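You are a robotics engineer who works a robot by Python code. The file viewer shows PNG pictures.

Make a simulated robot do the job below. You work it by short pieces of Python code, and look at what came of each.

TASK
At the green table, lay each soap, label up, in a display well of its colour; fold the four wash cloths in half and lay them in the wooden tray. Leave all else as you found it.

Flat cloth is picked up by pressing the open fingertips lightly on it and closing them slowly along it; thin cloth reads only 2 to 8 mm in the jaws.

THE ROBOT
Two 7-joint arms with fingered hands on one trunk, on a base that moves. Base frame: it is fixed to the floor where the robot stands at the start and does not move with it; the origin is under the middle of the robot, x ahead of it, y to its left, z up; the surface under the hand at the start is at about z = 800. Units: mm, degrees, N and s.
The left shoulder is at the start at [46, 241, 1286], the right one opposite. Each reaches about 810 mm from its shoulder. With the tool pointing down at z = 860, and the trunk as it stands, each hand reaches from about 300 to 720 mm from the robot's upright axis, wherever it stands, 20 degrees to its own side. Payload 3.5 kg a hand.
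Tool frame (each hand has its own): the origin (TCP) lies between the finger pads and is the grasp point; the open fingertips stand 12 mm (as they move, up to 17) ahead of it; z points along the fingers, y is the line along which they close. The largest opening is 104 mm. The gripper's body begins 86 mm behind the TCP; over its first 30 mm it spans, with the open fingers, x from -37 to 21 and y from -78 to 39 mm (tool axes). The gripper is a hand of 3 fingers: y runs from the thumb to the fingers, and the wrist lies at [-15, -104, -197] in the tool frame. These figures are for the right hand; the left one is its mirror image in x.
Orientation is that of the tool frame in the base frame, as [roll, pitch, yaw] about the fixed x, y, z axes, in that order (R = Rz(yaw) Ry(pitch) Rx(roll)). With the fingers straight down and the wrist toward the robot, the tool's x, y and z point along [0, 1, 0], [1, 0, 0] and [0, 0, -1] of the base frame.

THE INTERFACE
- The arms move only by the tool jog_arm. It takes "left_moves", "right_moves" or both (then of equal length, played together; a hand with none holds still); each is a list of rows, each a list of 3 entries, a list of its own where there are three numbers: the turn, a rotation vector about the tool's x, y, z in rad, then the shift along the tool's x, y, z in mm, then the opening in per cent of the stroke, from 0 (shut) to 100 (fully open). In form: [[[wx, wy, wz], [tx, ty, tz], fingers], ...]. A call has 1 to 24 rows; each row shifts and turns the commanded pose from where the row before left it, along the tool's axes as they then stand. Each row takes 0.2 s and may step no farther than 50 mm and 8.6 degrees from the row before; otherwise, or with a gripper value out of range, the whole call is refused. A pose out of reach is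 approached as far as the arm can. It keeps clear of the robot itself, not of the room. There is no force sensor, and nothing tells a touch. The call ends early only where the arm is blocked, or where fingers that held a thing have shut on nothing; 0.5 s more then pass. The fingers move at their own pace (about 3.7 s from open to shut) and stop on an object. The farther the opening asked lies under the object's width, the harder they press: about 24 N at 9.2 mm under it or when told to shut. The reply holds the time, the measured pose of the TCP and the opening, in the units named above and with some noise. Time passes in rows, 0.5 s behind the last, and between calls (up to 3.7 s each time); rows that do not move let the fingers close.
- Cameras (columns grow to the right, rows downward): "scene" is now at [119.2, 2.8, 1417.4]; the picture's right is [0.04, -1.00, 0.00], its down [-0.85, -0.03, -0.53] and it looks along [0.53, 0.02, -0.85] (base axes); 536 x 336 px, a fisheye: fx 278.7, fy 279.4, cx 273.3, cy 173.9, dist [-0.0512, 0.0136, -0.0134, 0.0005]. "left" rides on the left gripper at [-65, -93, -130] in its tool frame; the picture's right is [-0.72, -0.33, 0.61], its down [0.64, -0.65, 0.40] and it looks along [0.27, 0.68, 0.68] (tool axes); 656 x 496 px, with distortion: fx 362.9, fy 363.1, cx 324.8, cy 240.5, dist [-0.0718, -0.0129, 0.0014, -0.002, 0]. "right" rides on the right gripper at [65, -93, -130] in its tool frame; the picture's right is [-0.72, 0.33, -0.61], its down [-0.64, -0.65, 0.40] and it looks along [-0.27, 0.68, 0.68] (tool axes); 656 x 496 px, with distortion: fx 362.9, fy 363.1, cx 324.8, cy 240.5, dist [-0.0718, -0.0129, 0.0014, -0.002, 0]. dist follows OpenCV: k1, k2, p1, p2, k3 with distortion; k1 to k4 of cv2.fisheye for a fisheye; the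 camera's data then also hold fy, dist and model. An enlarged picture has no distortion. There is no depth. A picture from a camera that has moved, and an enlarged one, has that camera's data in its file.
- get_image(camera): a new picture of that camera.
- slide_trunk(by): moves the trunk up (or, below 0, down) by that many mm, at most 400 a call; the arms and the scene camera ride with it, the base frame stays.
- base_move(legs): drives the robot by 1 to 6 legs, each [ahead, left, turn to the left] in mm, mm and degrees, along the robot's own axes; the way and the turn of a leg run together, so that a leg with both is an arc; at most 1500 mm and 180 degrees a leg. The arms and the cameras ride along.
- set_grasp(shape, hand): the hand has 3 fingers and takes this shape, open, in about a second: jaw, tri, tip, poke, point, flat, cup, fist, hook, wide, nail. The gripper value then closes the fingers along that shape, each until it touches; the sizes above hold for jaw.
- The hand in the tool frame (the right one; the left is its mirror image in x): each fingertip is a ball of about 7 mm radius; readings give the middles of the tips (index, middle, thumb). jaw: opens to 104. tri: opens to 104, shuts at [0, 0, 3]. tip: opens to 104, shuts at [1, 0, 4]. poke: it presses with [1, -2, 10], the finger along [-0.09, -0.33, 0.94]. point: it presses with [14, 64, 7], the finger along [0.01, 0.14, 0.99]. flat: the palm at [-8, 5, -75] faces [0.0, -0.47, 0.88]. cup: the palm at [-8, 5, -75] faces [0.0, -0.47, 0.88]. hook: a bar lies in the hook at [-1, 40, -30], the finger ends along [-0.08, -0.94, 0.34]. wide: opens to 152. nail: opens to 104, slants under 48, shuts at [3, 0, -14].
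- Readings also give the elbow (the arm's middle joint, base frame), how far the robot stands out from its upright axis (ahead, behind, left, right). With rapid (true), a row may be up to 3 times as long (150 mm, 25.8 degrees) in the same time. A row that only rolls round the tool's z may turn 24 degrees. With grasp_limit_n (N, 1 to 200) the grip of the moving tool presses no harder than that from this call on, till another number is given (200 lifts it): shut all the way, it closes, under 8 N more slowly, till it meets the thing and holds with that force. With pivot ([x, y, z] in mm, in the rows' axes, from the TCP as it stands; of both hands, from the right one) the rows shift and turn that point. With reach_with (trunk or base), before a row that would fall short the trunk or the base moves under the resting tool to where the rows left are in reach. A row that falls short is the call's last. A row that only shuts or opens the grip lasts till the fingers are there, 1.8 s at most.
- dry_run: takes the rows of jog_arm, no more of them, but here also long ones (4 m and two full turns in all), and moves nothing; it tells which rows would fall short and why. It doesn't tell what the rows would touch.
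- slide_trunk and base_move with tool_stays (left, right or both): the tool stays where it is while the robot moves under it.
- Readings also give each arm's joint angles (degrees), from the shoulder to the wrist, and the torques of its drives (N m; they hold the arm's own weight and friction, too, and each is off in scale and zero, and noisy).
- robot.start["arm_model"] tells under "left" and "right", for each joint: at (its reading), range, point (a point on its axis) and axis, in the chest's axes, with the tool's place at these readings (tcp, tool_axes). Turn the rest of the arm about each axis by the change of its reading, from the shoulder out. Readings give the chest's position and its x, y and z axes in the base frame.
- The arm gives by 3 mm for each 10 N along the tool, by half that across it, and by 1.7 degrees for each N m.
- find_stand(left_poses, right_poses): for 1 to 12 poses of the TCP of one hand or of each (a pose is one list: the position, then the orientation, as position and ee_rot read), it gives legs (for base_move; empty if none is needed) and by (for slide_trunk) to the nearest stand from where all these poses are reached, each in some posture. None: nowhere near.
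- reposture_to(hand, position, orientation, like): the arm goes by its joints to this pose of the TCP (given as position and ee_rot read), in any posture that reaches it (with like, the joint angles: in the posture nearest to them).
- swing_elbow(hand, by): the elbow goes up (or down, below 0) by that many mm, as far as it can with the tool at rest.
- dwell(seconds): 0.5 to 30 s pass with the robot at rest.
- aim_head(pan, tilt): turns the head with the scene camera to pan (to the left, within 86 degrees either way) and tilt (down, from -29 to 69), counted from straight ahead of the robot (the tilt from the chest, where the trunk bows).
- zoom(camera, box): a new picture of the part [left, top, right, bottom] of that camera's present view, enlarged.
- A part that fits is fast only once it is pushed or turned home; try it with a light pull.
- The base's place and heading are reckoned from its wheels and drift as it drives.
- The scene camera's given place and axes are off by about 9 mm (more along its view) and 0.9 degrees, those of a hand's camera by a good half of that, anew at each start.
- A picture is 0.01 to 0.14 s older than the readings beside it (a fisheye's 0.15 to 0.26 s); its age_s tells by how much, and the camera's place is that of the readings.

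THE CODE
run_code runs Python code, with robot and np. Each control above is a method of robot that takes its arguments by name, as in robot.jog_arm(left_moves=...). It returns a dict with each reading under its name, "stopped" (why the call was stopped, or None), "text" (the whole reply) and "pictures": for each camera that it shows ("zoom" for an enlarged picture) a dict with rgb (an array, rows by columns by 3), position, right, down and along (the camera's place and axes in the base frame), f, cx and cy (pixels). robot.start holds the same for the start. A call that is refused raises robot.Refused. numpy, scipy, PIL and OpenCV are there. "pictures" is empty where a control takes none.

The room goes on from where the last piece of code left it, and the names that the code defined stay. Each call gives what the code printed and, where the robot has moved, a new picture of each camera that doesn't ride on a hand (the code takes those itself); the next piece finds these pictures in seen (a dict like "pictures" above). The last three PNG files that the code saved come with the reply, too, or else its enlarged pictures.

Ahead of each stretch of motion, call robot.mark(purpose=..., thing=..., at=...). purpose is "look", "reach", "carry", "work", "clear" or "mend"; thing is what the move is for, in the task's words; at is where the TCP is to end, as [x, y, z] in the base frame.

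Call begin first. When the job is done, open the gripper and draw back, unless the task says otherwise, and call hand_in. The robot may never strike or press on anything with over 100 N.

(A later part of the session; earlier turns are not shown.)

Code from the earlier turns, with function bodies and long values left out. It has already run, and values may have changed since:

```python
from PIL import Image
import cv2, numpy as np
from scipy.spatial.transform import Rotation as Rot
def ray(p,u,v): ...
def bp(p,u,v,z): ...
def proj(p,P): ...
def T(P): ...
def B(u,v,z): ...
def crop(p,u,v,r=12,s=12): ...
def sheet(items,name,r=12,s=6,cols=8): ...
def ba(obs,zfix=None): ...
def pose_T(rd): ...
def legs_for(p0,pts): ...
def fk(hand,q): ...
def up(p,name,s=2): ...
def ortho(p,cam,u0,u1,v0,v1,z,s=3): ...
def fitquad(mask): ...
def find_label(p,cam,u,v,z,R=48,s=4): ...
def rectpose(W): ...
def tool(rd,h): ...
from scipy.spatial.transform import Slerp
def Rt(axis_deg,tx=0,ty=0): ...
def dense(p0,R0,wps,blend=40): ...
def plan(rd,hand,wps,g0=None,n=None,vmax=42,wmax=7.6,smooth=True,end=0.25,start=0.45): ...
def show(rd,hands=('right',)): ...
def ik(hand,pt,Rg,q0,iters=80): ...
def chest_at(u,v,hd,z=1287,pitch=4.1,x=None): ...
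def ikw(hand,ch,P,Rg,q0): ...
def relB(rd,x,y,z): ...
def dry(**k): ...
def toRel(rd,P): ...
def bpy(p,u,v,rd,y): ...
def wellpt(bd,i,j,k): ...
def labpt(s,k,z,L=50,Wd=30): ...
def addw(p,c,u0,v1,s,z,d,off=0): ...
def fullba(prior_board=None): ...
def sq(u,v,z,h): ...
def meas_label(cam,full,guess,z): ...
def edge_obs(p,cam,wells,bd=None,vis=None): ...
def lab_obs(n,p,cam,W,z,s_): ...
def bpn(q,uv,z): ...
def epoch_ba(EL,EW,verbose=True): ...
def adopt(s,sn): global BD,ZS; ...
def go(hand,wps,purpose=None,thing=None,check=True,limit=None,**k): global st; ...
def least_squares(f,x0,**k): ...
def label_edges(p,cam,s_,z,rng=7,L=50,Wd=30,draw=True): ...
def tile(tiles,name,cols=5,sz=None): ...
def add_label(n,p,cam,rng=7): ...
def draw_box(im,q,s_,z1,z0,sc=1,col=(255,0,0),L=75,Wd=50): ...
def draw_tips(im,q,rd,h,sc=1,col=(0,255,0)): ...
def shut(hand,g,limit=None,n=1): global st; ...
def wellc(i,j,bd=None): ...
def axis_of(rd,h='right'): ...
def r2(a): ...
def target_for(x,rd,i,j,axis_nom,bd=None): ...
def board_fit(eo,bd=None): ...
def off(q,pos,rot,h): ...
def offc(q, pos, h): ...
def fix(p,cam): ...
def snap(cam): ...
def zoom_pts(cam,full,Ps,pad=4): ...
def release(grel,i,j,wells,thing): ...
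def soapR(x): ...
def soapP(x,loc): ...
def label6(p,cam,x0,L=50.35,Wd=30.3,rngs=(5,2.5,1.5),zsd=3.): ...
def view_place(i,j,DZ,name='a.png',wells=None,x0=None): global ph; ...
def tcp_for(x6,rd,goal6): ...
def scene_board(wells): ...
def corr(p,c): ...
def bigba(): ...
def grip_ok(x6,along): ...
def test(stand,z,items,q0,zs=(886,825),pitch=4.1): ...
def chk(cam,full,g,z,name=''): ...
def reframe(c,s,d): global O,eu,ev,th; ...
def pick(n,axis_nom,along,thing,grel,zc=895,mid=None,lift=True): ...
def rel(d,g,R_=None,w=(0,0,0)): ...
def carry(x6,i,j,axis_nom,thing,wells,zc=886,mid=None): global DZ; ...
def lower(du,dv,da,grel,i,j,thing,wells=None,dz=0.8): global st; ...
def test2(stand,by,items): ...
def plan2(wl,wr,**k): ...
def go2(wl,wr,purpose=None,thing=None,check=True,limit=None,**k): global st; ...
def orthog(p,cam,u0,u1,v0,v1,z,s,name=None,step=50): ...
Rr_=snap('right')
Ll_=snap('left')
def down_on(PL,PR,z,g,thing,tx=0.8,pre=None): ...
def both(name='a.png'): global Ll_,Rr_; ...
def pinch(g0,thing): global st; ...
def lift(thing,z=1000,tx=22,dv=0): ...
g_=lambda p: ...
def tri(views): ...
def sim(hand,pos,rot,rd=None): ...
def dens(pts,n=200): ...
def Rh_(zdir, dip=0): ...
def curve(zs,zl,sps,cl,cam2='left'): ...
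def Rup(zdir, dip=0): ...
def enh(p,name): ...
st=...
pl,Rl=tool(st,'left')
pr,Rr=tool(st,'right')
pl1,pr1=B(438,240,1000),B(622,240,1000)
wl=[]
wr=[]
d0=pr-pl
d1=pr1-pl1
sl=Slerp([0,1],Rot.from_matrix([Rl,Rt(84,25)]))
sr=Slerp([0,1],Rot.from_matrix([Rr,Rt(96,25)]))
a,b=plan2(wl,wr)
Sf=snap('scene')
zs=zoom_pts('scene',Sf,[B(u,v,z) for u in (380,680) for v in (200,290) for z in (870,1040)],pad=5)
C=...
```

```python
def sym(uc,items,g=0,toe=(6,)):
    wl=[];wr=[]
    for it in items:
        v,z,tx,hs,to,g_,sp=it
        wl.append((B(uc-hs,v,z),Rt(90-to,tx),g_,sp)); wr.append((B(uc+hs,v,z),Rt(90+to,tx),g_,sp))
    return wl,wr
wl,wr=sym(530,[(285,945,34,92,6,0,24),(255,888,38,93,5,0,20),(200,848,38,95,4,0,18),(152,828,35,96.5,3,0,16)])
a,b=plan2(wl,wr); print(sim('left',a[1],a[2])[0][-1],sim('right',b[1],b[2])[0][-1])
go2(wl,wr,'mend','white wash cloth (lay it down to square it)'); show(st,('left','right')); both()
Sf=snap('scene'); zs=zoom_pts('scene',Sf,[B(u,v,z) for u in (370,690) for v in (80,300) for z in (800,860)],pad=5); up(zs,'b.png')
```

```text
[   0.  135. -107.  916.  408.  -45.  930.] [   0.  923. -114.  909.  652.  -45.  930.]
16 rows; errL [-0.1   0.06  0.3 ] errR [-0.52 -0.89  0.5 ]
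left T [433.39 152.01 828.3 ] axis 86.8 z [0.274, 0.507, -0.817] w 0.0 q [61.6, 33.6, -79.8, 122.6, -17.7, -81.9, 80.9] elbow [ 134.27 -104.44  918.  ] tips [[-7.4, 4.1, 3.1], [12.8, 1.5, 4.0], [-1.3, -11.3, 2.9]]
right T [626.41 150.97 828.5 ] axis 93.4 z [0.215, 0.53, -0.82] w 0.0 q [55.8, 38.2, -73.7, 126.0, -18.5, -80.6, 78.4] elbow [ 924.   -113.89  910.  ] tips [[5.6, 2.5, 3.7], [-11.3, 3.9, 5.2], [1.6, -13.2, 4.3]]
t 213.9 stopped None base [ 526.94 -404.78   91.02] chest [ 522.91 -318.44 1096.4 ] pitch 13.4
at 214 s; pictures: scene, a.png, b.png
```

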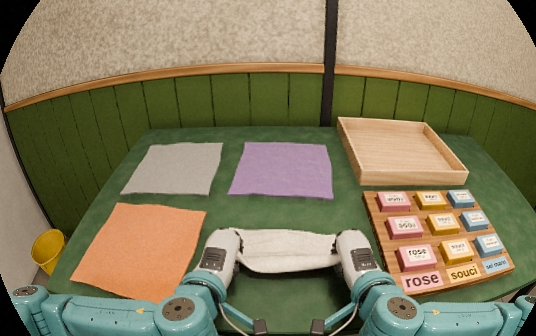

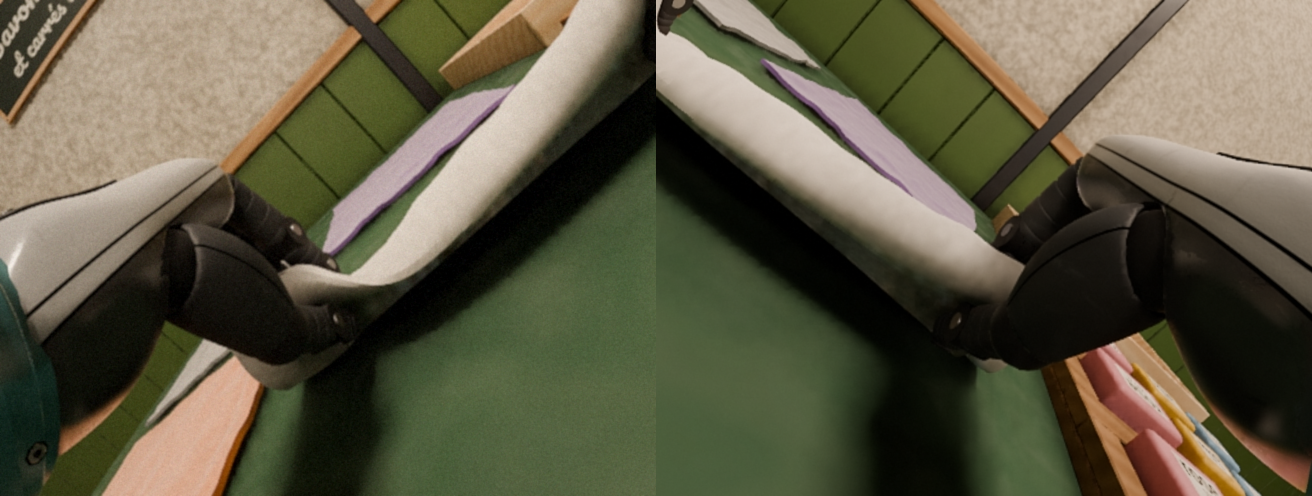

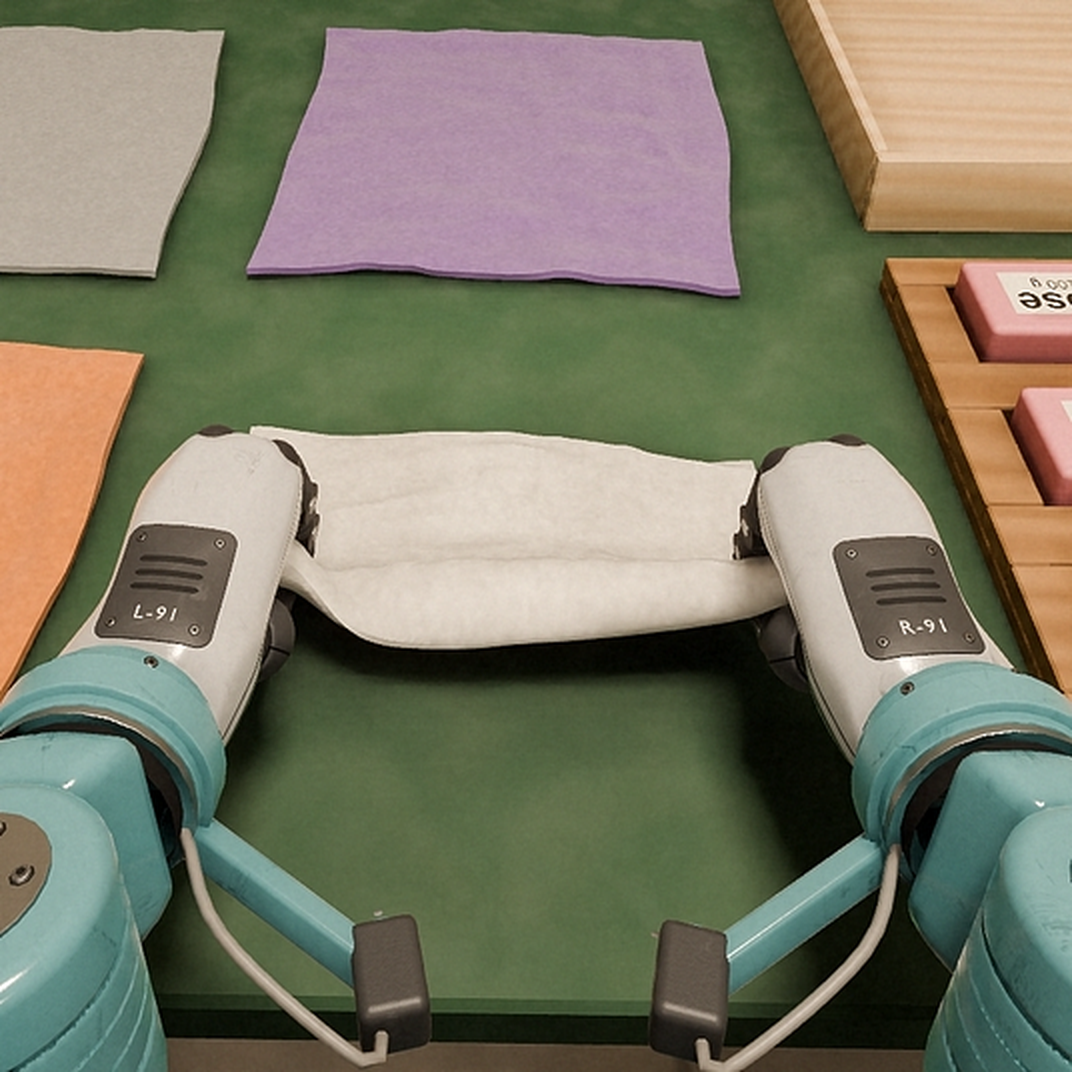

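```python
wl,wr=sym(530,[(150,836,35,96.5,3,42,2.0),(118,838,25,98,2,48,14),(84,843,13,104,0,48,16),(95,900,0,125,0,48,28)])
go2(wl,wr,'clear','white wash cloth',start=1); show(st,('left','right')); both()
Sf=snap('scene'); zs=zoom_pts('scene',Sf,[B(u,v,z) for u in (370,690) for v in (80,280) for z in (800,830)],pad=5); up(zs,'b.png')
a=orthog(Ll_,'left',360,700,60,300,808,1.9); b=orthog(Rr_,'right',360,700,60,300,808,1.9); Image.fromarray(np.vstack([np.hstack([a,b]),np.hstack([orthog(zs,'scene',360,700,60,300,808,1.9),0*a])])).save('c.png')
```

```text
12 rows; errL [-0.05  0.43  0.3 ] errR [ 0.03 -0.17  0.7 ]
left T [404.77  95.36 900.3 ] axis 90.0 z [0.002, -0.005, -1.0] w 48.3 q [75.8, 31.5, -58.8, 126.1, 40.6, -107.2, 69.9] elbow [139.91 -60.7  981.  ] tips [[-5.7, 31.9, 3.9], [11.6, 31.6, 3.6], [0.3, -32.5, 3.4]]
right T [655.1   94.86 900.7 ] axis 89.8 z [-0.002, -0.001, -1.0] w 49.0 q [71.3, 35.2, -53.2, 129.5, 39.8, -109.3, 68.0] elbow [913.67 -62.29 970.  ] tips [[6.2, 31.9, 4.8], [-10.9, 32.4, 3.6], [0.1, -33.2, 2.9]]
t 216.7 stopped None base [ 526.98 -404.87   91.02] chest [ 522.9  -318.88 1097.3 ] pitch 13.3
at 217 s; pictures: scene, a.png, b.png, c.png
```

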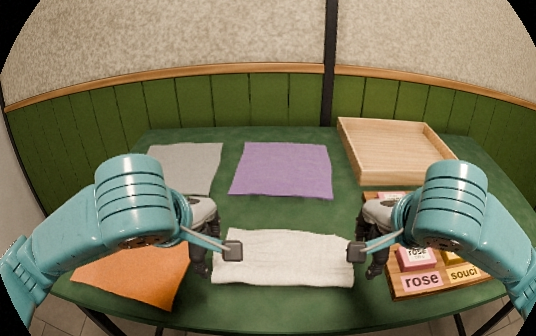

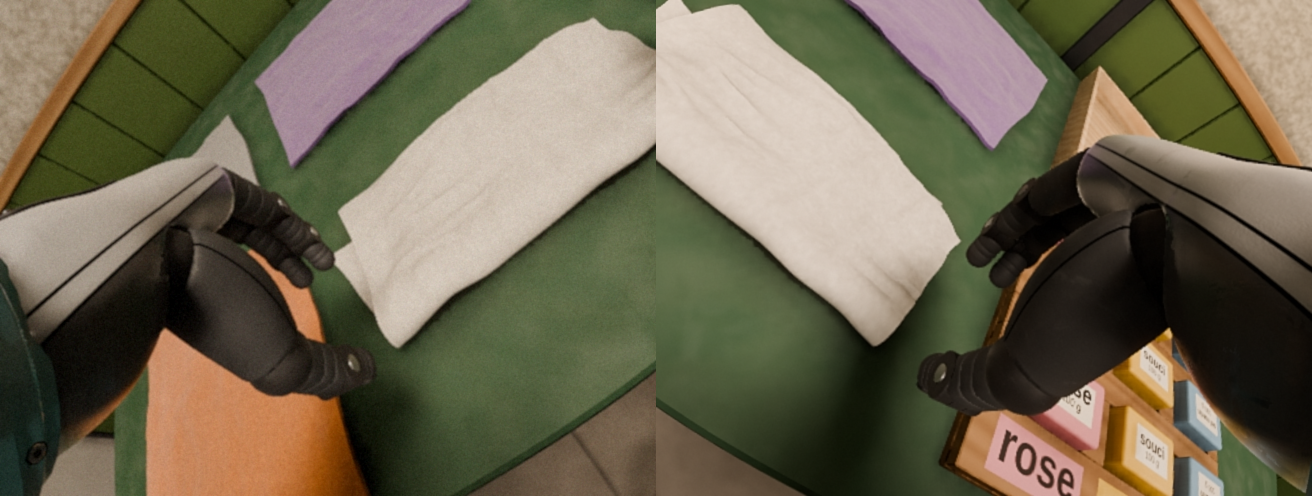

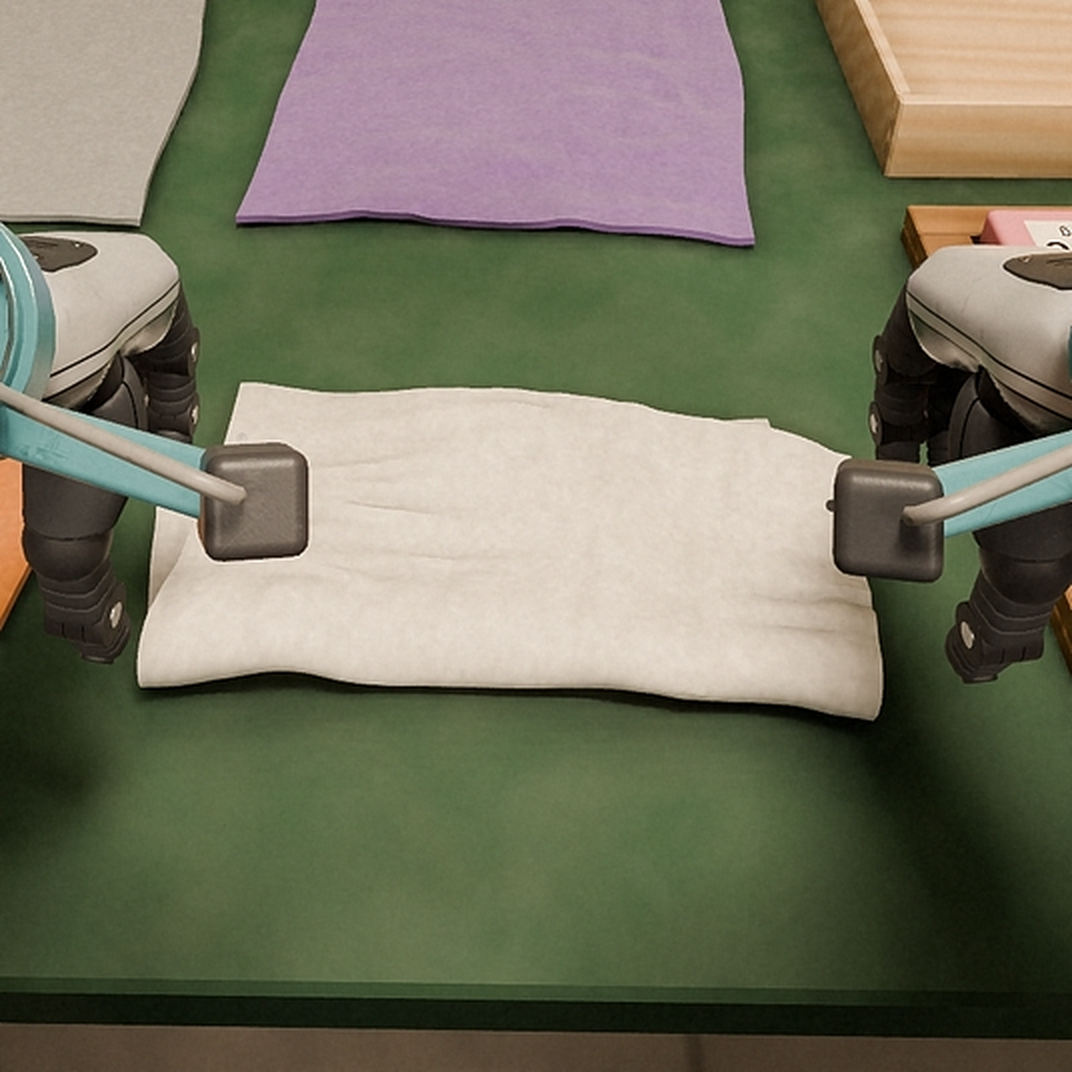

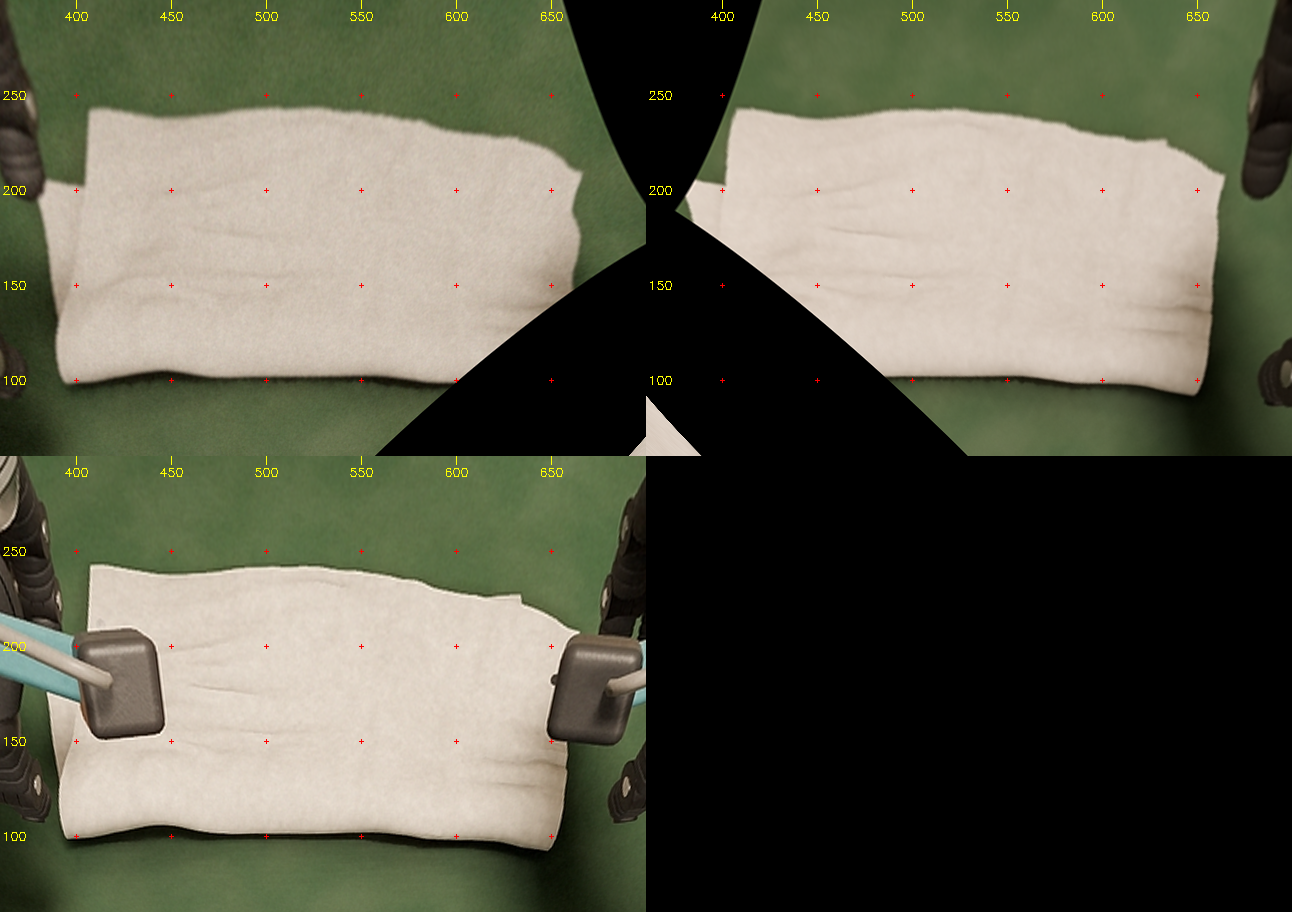

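```python
wl=[(B(424,185,865),Rt(86,-2),42,36),(B(428,204,836),Rt(86,-2),42,24),(B(428,204,820),Rt(86,-2),42,12),(B(428,204,813.5),Rt(86,-2),42,5)]
wr=[(B(648,162,865),Rt(86,0),42,36),(B(646,176,836),Rt(86,0),42,24),(B(646,176,820),Rt(86,0),42,12),(B(646,176,813),Rt(86,0),42,5)]
go2(wl,wr,'mend','white wash cloth (top corners)'); show(st,('left','right')); both('b.png')
def pinch(g0,thing,limit=12,purpose='work'):
    global st
    gs=[g for g in np.arange(g0-4,10,-4)]+[5,0,0,0]
    rows=[[[0,0,0],[0,0,0],float(g)] for g in gs]
    robot.mark(purpose=purpose,thing=thing,at=st['right_position'])
    st=robot.jog_arm(left_moves=rows,right_moves=rows,grasp_limit_n=limit); show(st,('left','right'))
```

```text
9 rows; errL [-0.52  0.79  2.3 ] errR [-0.18  0.9   2.5 ]
left T [427.18 204.49 815.8 ] axis 86.4 z [-0.014, -0.026, -1.0] w 44.5 q [74.0, 23.4, -64.4, 94.2, 34.5, -83.3, 55.1] elbow [181.24 -49.76 963.  ] tips [[-6.1, 29.2, 3.5], [10.6, 29.8, 3.7], [-0.2, -30.2, 3.1]]
right T [645.44 176.73 815.5 ] axis 85.9 z [0.002, 0.003, -1.0] w 43.5 q [69.2, 31.2, -62.6, 107.3, 29.3, -90.9, 65.8] elbow [892.68 -60.15 952.  ] tips [[5.7, 28.6, 3.2], [-10.8, 28.5, 3.9], [-0.9, -29.1, 3.2]]
t 218.9 stopped None base [ 526.94 -404.78   91.02] chest [ 522.8 -319.6 1097.5] pitch 13.3
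at 219 s; pictures: scene, b.png
```

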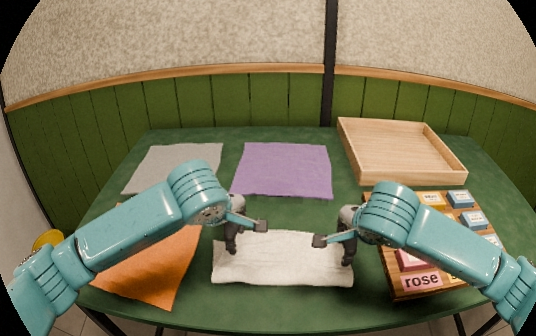

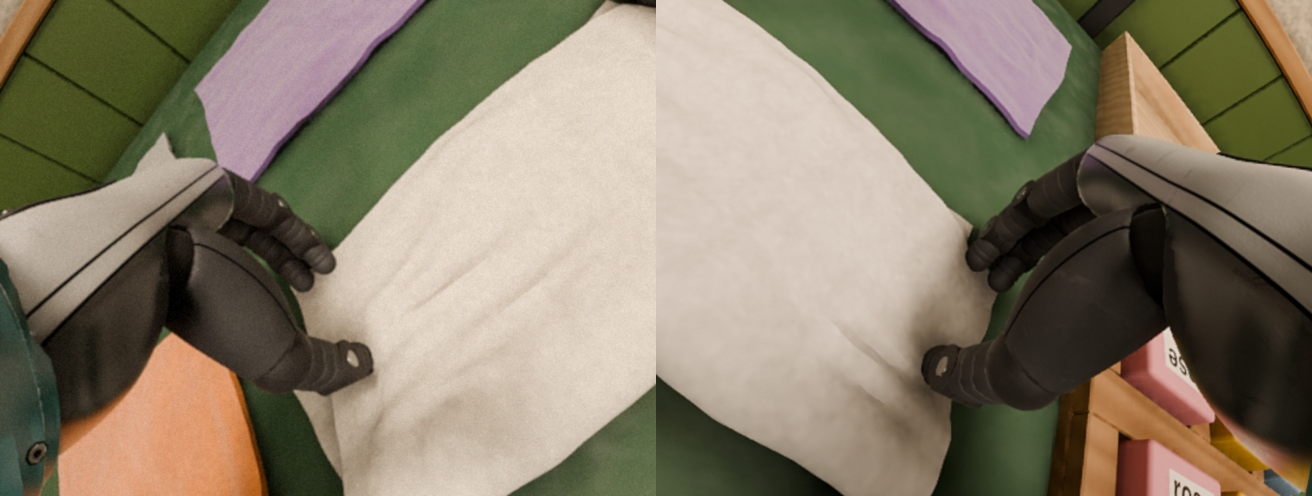

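```python
import inspect
show(st,('left','right'))
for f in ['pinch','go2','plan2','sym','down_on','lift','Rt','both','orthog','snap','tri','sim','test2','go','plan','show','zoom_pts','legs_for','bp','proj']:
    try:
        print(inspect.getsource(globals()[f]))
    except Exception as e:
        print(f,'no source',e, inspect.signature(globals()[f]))
```

```text
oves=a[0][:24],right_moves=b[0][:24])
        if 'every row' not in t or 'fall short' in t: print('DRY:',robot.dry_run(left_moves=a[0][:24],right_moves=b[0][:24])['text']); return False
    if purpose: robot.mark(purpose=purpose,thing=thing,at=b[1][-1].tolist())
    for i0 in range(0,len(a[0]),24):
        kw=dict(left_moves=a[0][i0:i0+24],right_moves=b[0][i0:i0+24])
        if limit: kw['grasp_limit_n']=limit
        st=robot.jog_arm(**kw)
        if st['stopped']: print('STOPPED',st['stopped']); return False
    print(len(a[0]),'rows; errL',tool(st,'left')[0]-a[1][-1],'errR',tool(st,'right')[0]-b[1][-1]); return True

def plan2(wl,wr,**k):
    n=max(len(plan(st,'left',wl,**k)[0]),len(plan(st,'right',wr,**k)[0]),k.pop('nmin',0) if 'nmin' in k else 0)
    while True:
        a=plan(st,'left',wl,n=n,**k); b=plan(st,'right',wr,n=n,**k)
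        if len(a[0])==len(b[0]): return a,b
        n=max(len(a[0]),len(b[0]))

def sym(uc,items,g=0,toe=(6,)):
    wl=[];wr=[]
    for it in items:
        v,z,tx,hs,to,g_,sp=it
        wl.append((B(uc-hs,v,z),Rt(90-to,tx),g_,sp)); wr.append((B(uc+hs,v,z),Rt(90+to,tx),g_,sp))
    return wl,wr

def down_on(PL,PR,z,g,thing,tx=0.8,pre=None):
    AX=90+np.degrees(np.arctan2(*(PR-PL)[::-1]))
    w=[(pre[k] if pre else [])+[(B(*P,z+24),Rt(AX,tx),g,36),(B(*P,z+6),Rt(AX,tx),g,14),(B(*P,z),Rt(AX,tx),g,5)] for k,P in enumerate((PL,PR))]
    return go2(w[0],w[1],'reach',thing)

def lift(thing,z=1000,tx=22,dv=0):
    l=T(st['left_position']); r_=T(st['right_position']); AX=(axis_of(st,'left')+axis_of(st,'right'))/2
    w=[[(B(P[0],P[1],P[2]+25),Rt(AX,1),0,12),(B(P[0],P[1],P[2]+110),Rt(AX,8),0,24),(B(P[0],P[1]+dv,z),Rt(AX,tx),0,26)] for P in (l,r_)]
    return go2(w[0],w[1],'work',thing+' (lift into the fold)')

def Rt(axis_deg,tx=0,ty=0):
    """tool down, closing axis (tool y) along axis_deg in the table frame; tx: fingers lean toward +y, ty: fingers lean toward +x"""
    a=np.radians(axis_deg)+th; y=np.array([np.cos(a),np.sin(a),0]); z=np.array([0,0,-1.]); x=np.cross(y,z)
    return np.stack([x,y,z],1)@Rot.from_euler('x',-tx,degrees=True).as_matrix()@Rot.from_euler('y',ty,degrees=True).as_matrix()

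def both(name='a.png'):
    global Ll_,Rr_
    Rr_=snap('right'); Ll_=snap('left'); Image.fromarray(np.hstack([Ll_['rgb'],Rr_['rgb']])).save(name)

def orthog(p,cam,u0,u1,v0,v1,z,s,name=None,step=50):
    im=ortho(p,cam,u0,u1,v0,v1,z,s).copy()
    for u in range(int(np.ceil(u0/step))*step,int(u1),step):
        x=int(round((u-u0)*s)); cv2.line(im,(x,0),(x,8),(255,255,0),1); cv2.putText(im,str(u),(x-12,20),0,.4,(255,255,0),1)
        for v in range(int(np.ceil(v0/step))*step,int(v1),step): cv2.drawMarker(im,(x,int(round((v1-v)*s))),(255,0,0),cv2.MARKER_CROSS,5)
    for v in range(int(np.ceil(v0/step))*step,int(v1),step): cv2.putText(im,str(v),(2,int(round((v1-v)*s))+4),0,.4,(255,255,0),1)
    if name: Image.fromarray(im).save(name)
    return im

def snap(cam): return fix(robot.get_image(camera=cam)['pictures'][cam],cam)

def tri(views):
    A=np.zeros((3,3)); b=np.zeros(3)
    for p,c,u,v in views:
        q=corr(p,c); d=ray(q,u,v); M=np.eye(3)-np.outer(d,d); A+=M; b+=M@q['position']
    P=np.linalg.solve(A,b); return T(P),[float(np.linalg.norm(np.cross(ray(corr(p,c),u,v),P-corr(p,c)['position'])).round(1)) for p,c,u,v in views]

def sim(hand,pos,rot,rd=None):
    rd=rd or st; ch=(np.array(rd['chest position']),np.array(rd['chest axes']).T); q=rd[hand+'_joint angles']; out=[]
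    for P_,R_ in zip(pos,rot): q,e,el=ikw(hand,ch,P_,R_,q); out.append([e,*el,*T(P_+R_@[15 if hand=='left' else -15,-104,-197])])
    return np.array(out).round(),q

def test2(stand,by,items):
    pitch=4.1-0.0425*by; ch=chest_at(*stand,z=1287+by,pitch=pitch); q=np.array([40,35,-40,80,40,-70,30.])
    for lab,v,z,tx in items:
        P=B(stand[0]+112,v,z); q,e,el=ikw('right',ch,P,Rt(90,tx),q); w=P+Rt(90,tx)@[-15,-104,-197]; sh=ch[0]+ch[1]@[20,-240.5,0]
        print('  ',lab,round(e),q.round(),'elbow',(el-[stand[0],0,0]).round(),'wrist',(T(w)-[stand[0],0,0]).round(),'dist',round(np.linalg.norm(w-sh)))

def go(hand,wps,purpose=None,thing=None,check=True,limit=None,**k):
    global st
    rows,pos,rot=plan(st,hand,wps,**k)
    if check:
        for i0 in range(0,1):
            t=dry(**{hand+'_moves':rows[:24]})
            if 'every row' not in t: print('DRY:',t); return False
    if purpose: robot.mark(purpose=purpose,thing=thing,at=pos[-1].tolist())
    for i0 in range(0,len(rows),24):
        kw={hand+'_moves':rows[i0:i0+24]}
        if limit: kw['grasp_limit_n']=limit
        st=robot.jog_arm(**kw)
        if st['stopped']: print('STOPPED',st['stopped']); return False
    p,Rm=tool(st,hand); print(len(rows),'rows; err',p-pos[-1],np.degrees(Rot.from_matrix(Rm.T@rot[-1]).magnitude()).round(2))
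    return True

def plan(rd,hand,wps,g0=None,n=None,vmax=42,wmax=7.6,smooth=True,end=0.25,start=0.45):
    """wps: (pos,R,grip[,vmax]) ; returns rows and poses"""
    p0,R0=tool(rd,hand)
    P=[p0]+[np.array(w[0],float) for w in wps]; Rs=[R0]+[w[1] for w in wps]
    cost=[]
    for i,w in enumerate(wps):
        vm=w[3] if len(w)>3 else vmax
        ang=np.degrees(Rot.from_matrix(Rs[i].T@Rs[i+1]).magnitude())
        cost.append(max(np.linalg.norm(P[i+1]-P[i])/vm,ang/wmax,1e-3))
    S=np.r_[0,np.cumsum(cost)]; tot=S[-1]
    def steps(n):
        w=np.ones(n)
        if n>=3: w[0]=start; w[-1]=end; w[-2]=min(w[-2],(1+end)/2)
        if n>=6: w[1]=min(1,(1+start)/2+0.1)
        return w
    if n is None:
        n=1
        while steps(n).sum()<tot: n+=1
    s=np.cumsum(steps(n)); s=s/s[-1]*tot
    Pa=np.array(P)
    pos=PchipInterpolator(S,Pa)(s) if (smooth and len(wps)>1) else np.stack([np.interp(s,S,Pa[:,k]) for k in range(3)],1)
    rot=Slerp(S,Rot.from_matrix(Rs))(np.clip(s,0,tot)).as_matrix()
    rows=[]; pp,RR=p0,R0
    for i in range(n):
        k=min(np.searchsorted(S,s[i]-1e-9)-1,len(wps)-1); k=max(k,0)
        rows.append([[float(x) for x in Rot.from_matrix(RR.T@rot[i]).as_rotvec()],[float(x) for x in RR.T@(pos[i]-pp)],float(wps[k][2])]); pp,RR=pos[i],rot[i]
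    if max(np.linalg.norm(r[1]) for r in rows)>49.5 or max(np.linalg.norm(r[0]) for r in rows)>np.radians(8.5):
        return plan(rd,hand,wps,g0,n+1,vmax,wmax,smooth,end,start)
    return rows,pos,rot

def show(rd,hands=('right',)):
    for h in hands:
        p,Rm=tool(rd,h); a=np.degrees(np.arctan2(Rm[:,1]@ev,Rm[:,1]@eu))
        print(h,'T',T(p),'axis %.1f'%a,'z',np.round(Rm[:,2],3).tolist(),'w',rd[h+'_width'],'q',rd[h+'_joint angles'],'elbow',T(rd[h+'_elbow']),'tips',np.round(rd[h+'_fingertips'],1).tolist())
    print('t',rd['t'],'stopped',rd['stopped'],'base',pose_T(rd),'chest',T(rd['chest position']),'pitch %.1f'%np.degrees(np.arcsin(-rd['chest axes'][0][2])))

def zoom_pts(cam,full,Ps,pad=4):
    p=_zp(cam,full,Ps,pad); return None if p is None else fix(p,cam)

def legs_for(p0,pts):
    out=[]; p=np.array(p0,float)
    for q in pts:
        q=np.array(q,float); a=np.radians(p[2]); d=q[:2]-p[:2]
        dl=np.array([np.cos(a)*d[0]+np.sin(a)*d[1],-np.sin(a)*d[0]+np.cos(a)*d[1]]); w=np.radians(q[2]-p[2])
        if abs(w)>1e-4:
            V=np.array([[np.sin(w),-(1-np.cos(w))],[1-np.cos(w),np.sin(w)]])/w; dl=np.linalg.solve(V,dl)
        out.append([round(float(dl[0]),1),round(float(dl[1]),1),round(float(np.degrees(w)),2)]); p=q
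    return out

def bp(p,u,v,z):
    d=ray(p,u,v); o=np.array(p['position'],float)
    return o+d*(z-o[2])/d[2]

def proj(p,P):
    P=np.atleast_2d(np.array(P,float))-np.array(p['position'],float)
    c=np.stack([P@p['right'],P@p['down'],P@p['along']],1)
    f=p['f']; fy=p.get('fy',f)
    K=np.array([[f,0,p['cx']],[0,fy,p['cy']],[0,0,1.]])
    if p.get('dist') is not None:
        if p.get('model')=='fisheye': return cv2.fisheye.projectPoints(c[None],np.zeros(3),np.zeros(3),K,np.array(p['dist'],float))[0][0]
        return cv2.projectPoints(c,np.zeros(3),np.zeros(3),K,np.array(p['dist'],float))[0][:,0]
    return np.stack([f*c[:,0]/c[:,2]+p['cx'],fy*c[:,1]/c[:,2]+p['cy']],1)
at 219 s; pictures: none, as the robot has not moved
```

```python
show(st,('left','right'))
both('a.png')
S=snap('scene'); up(S,'b.png')
im=orthog(S,'scene',330,730,-20,320,804,2.5,'c.png')
```

```text
left T [427.18 204.49 815.8 ] axis 86.4 z [-0.014, -0.026, -1.0] w 44.5 q [74.0, 23.4, -64.4, 94.2, 34.5, -83.3, 55.1] elbow [181.24 -49.76 963.  ] tips [[-6.1, 29.2, 3.5], [10.6, 29.8, 3.7], [-0.2, -30.2, 3.1]]
right T [645.44 176.73 815.5 ] axis 85.9 z [0.002, 0.003, -1.0] w 43.5 q [69.2, 31.2, -62.6, 107.3, 29.3, -90.9, 65.8] elbow [892.68 -60.15 952.  ] tips [[5.7, 28.6, 3.2], [-10.8, 28.5, 3.9], [-0.9, -29.1, 3.2]]
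t 218.9 stopped None base [ 526.94 -404.78   91.02] chest [ 522.8 -319.6 1097.5] pitch 13.3
at 219 s; pictures: a.png, b.png, c.png
```

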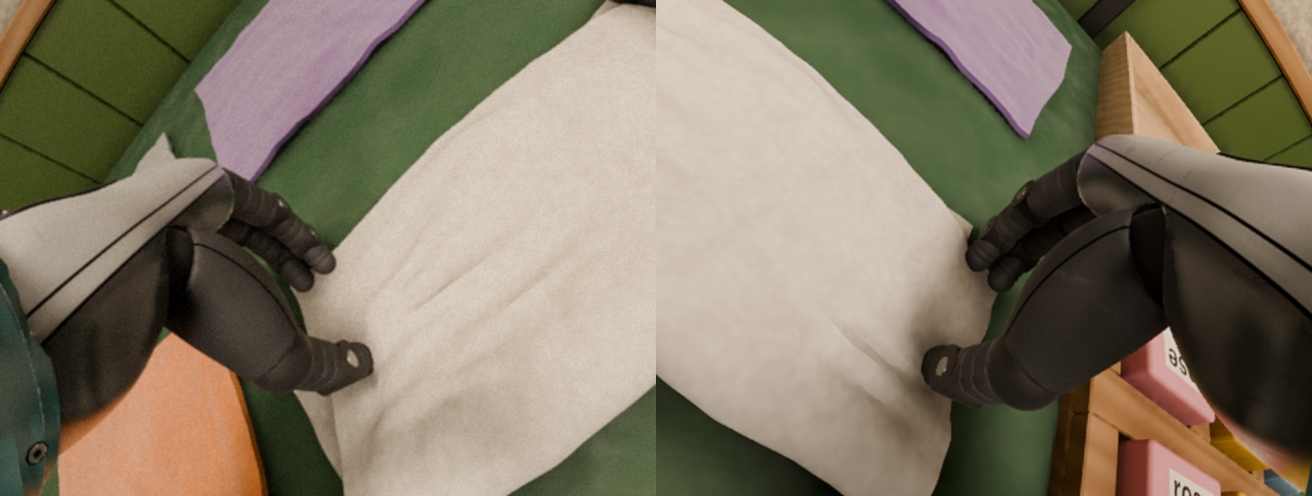

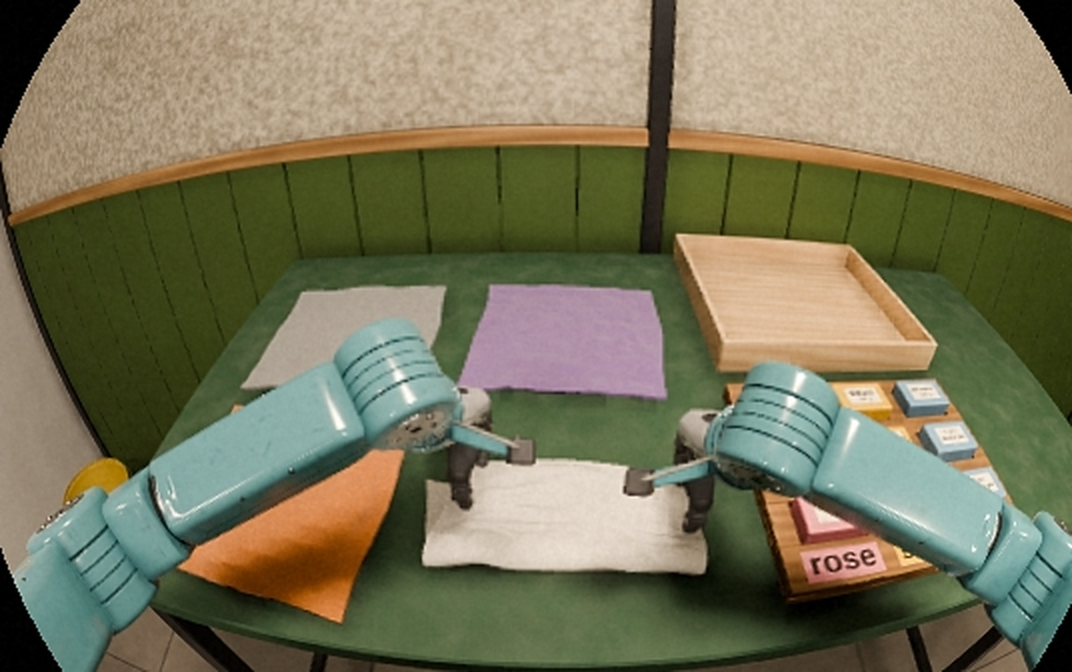

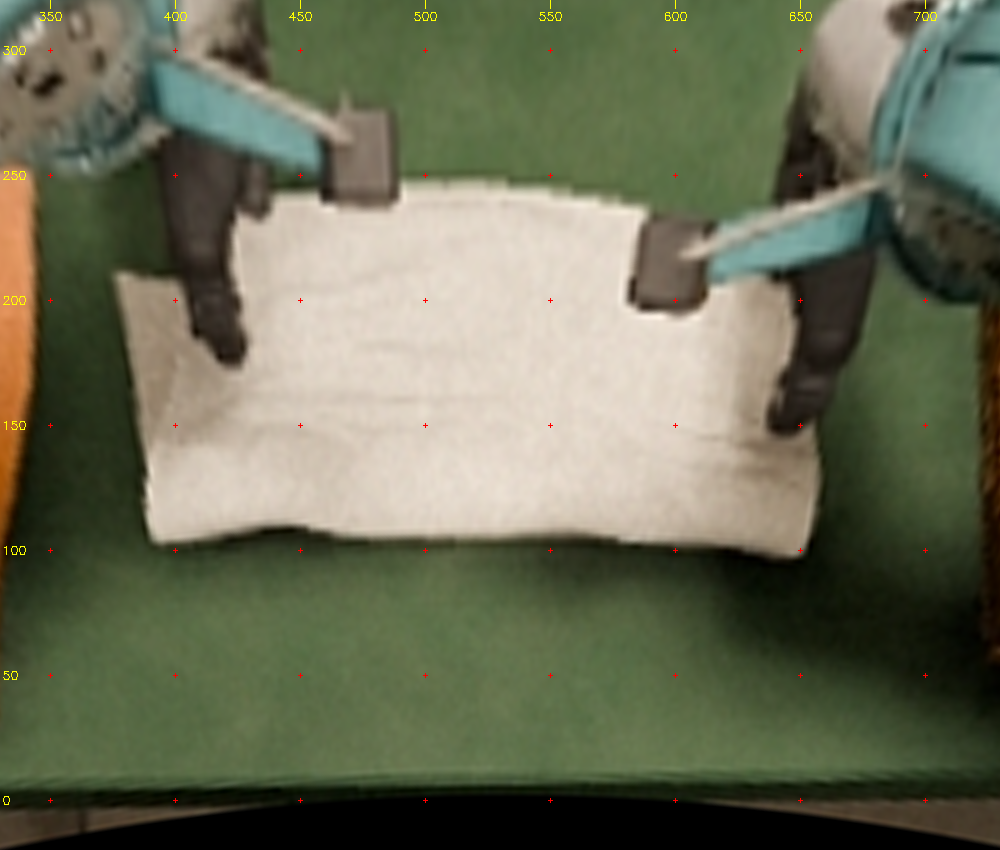

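```python
pinch(42,'white wash cloth (top corners)',purpose='mend')
both('a.png')
```

```text
left T [427.77 204.43 815.4 ] axis 86.4 z [-0.013, -0.027, -1.0] w 9.6 q [74.0, 23.4, -64.5, 94.3, 34.4, -83.3, 55.1] elbow [181.24 -49.76 963.  ] tips [[-5.6, 10.4, 2.3], [10.5, 11.3, 2.7], [-1.4, -6.8, 1.8]]
right T [645.85 176.82 814.3 ] axis 85.9 z [0.005, 0.005, -1.0] w 13.4 q [69.0, 31.3, -62.7, 107.5, 28.9, -90.8, 65.9] elbow [892.68 -60.15 951.  ] tips [[6.6, 10.4, 2.9], [-11.0, 13.1, 2.8], [1.7, -7.6, 1.0]]
t 221.8 stopped None base [ 526.94 -404.78   91.02] chest [ 522.94 -319.2  1097.4 ] pitch 13.3
at 222 s; pictures: scene, a.png
```

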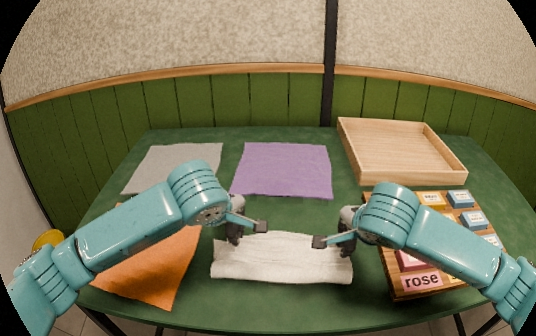

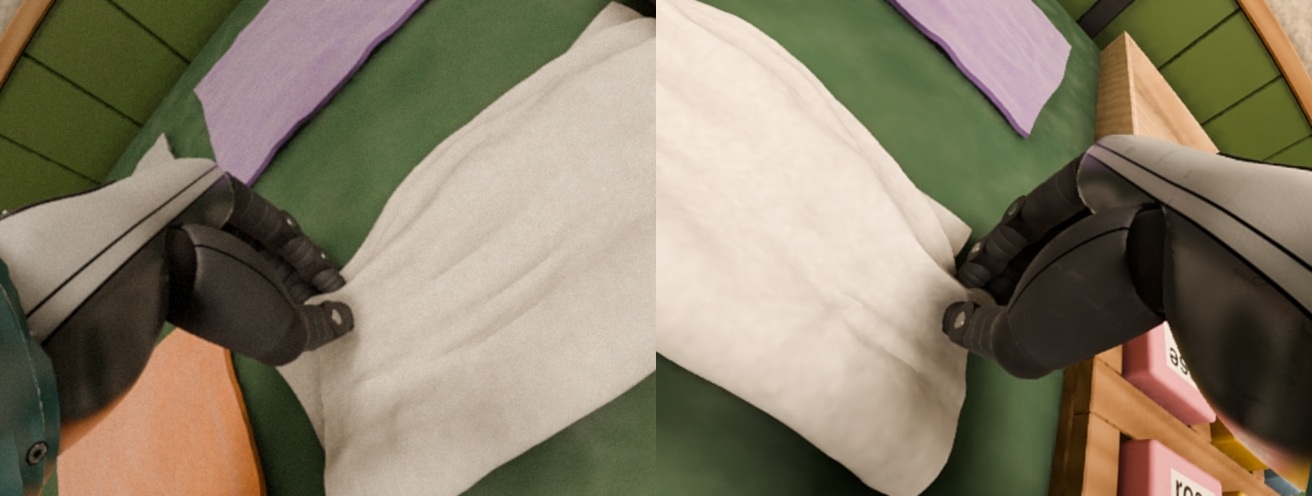

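```python
wl=[(B(429,203,830),Rt(86,0),0,10),(B(431,196,860),Rt(85,3),0,14)]
wr=[(B(644,176,830),Rt(87,0),0,10),(B(639,175,860),Rt(90,3),0,14)]
go2(wl,wr,'mend','white wash cloth (lift its top layer)')
show(st,('left','right'))
both('a.png'); S=snap('scene'); up(S,'b.png')
```

```text
6 rows; errL [-0.77  0.   -1.9 ] errR [ 0.36 -0.22 -1.9 ]
left T [430.3  195.67 858.1 ] axis 84.7 z [0.019, 0.045, -0.999] w 7.7 q [75.9, 25.2, -63.0, 102.2, 33.4, -87.1, 56.2] elbow [171.86 -48.71 974.  ] tips [[-6.6, 9.9, 4.6], [11.1, 10.4, 3.7], [-1.4, -6.8, 1.8]]
right T [639.42 174.95 858.1 ] axis 90.0 z [0.02, 0.042, -0.999] w 9.6 q [73.2, 32.2, -61.4, 111.5, 32.5, -92.7, 63.3] elbow [897.73 -52.18 970.  ] tips [[6.2, 10.0, 4.8], [-10.1, 11.6, 3.4], [2.0, -7.3, 0.5]]
t 223.5 stopped None base [ 526.94 -404.78   91.02] chest [ 522.9  -318.88 1097.5 ] pitch 13.3
at 223 s; pictures: scene, a.png, b.png
```

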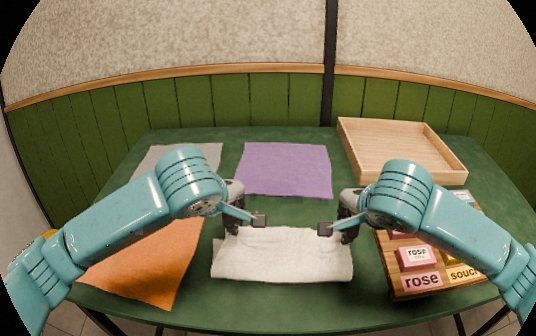

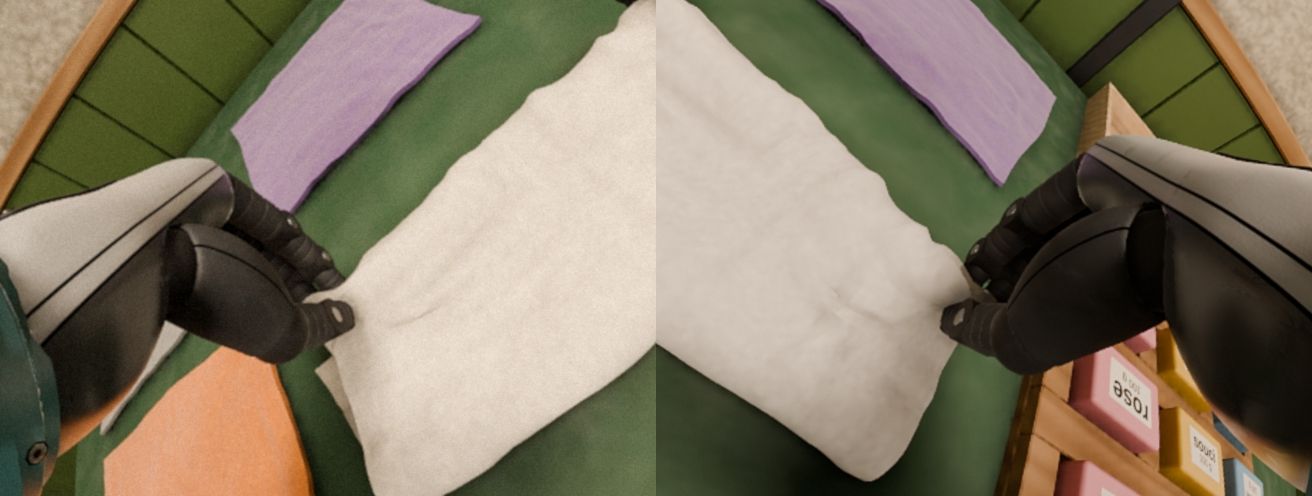

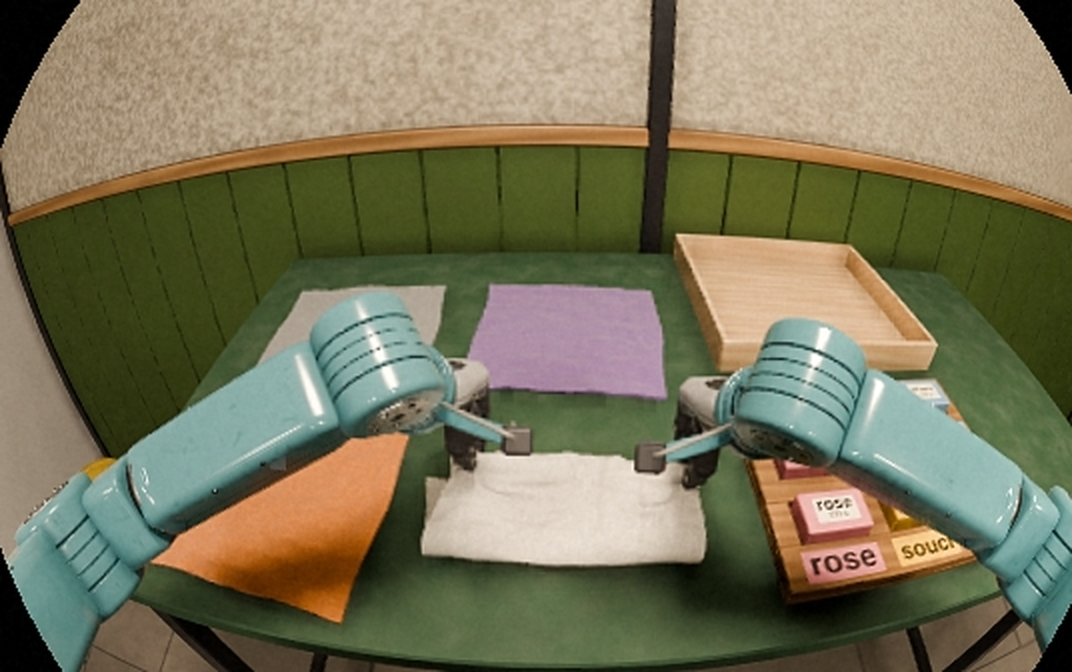

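```python
wl=[(B(425,150,872),Rt(86,8),0,22),(B(420,95,872),Rt(86,15),0,26),(B(418,45,852),Rt(86,22),0,22),(B(419,8,828),Rt(86,25),0,16)]
wr=[(B(635,145,868),Rt(92,8),0,22),(B(631,102,868),Rt(95,15),0,26),(B(629,60,850),Rt(97,22),0,22),(B(630,25,828),Rt(98,25),0,16)]
a,b=plan2(wl,wr)
print(robot.dry_run(left_moves=a[0],right_moves=b[0])['text'][:600])
print(sim('left',a[1],a[2])); print(sim('right',b[1],b[2]))
z=zoom_pts('scene',S,[B(370,80,800),B(680,80,800),B(370,260,860),B(680,260,860)]); Image.fromarray(z['rgb']).save('a.png')
print({k:v for k,v in st.items() if 'stand' in k or 'out' in k})
```

```text
left hand would fall short: row 8, 9, 10, 11 (row 8: joint 4 at its end (1 is at the shoulder); short by 6.0 mm and 1.0 degrees; the last pose is in reach with the trunk moved by 50.0 mm; with reach_with the robot looks for a place from which the rows are in reach)
right hand would fall short: row 8, 9, 10, 11 (row 8: joint 4 at its end (1 is at the shoulder); short by 9.0 mm and 1.0 degrees; the last pose is in reach with the trunk moved by 50.0 mm; with reach_with the robot looks for a place from which the rows are in reach)
left fingertips at the last pose, as now bent (base frame): [[634.0
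(array([[   0.,  167.,  -51.,  973.,  405.,   73., 1052.],
       [   0.,  158.,  -57.,  970.,  403.,   51., 1054.],
       [   0.,  149.,  -64.,  966.,  401.,   23., 1053.],
       [   0.,  139.,  -73.,  959.,  398.,  -11., 1046.],
       [   0.,  131.,  -82.,  952.,  395.,  -45., 1038.],
       [   0.,  126.,  -90.,  945.,  393.,  -75., 1028.],
       [  16.,  140.,  -96.,  925.,  392., -101., 1012.],
       [  28.,  157., -116.,  892.,  391., -125.,  995.],
       [  35.,  177., -151.,  854.,  391., -142.,  984.],
       [  39.,  200., -208.,  818.,  391., -157.,  973.],
       [  40.,  224., -264.,  798.,  391., -165.,  965.],
       [  40.,  247., -302.,  792.,  392., -168.,  963.]]), array([ 10.39,  10.69, -49.27, 137.89, -41.8 , -82.47,  36.97]))
(array([[   0.,  901.,  -55.,  969.,  654.,   51., 1051.],
       [   0.,  906.,  -59.,  967.,  654.,   31., 1051.],
       [   0.,  913.,  -66.,  963.,  655.,    4., 1046.],
       [   0.,  921.,  -74.,  957.,  657.,  -25., 1038.],
       [   0.,  927.,  -82.,  952.,  659.,  -53., 1030.],
       [   0.,  931.,  -91.,  945.,  661.,  -76., 1017.],
       [  12.,  925.,  -97.,  930.,  663.,  -98., 1001.],
       [  21.,  920., -104.,  917.,  665., -114.,  989.],
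       [  27.,  916., -109.,  909.,  666., -128.,  980.],
       [  31.,  915., -113.,  904.,  668., -140.,  971.],
       [  33.,  916., -114.,  903.,  669., -146.,  965.],
       [  33.,  917., -114.,  905.,  670., -149.,  963.]]), array([ 56.18,  36.72, -85.57, 140.28, -17.21, -99.58,  78.91]))
{"left joints allow a turn about the tool's z of": [130.0, -120.0], "right joints allow a turn about the tool's z of": [120.0, -200.0], 'stands out': [650.0, 240.0, 420.0, 450.0]}
at 223 s; pictures: scene, a.png
```

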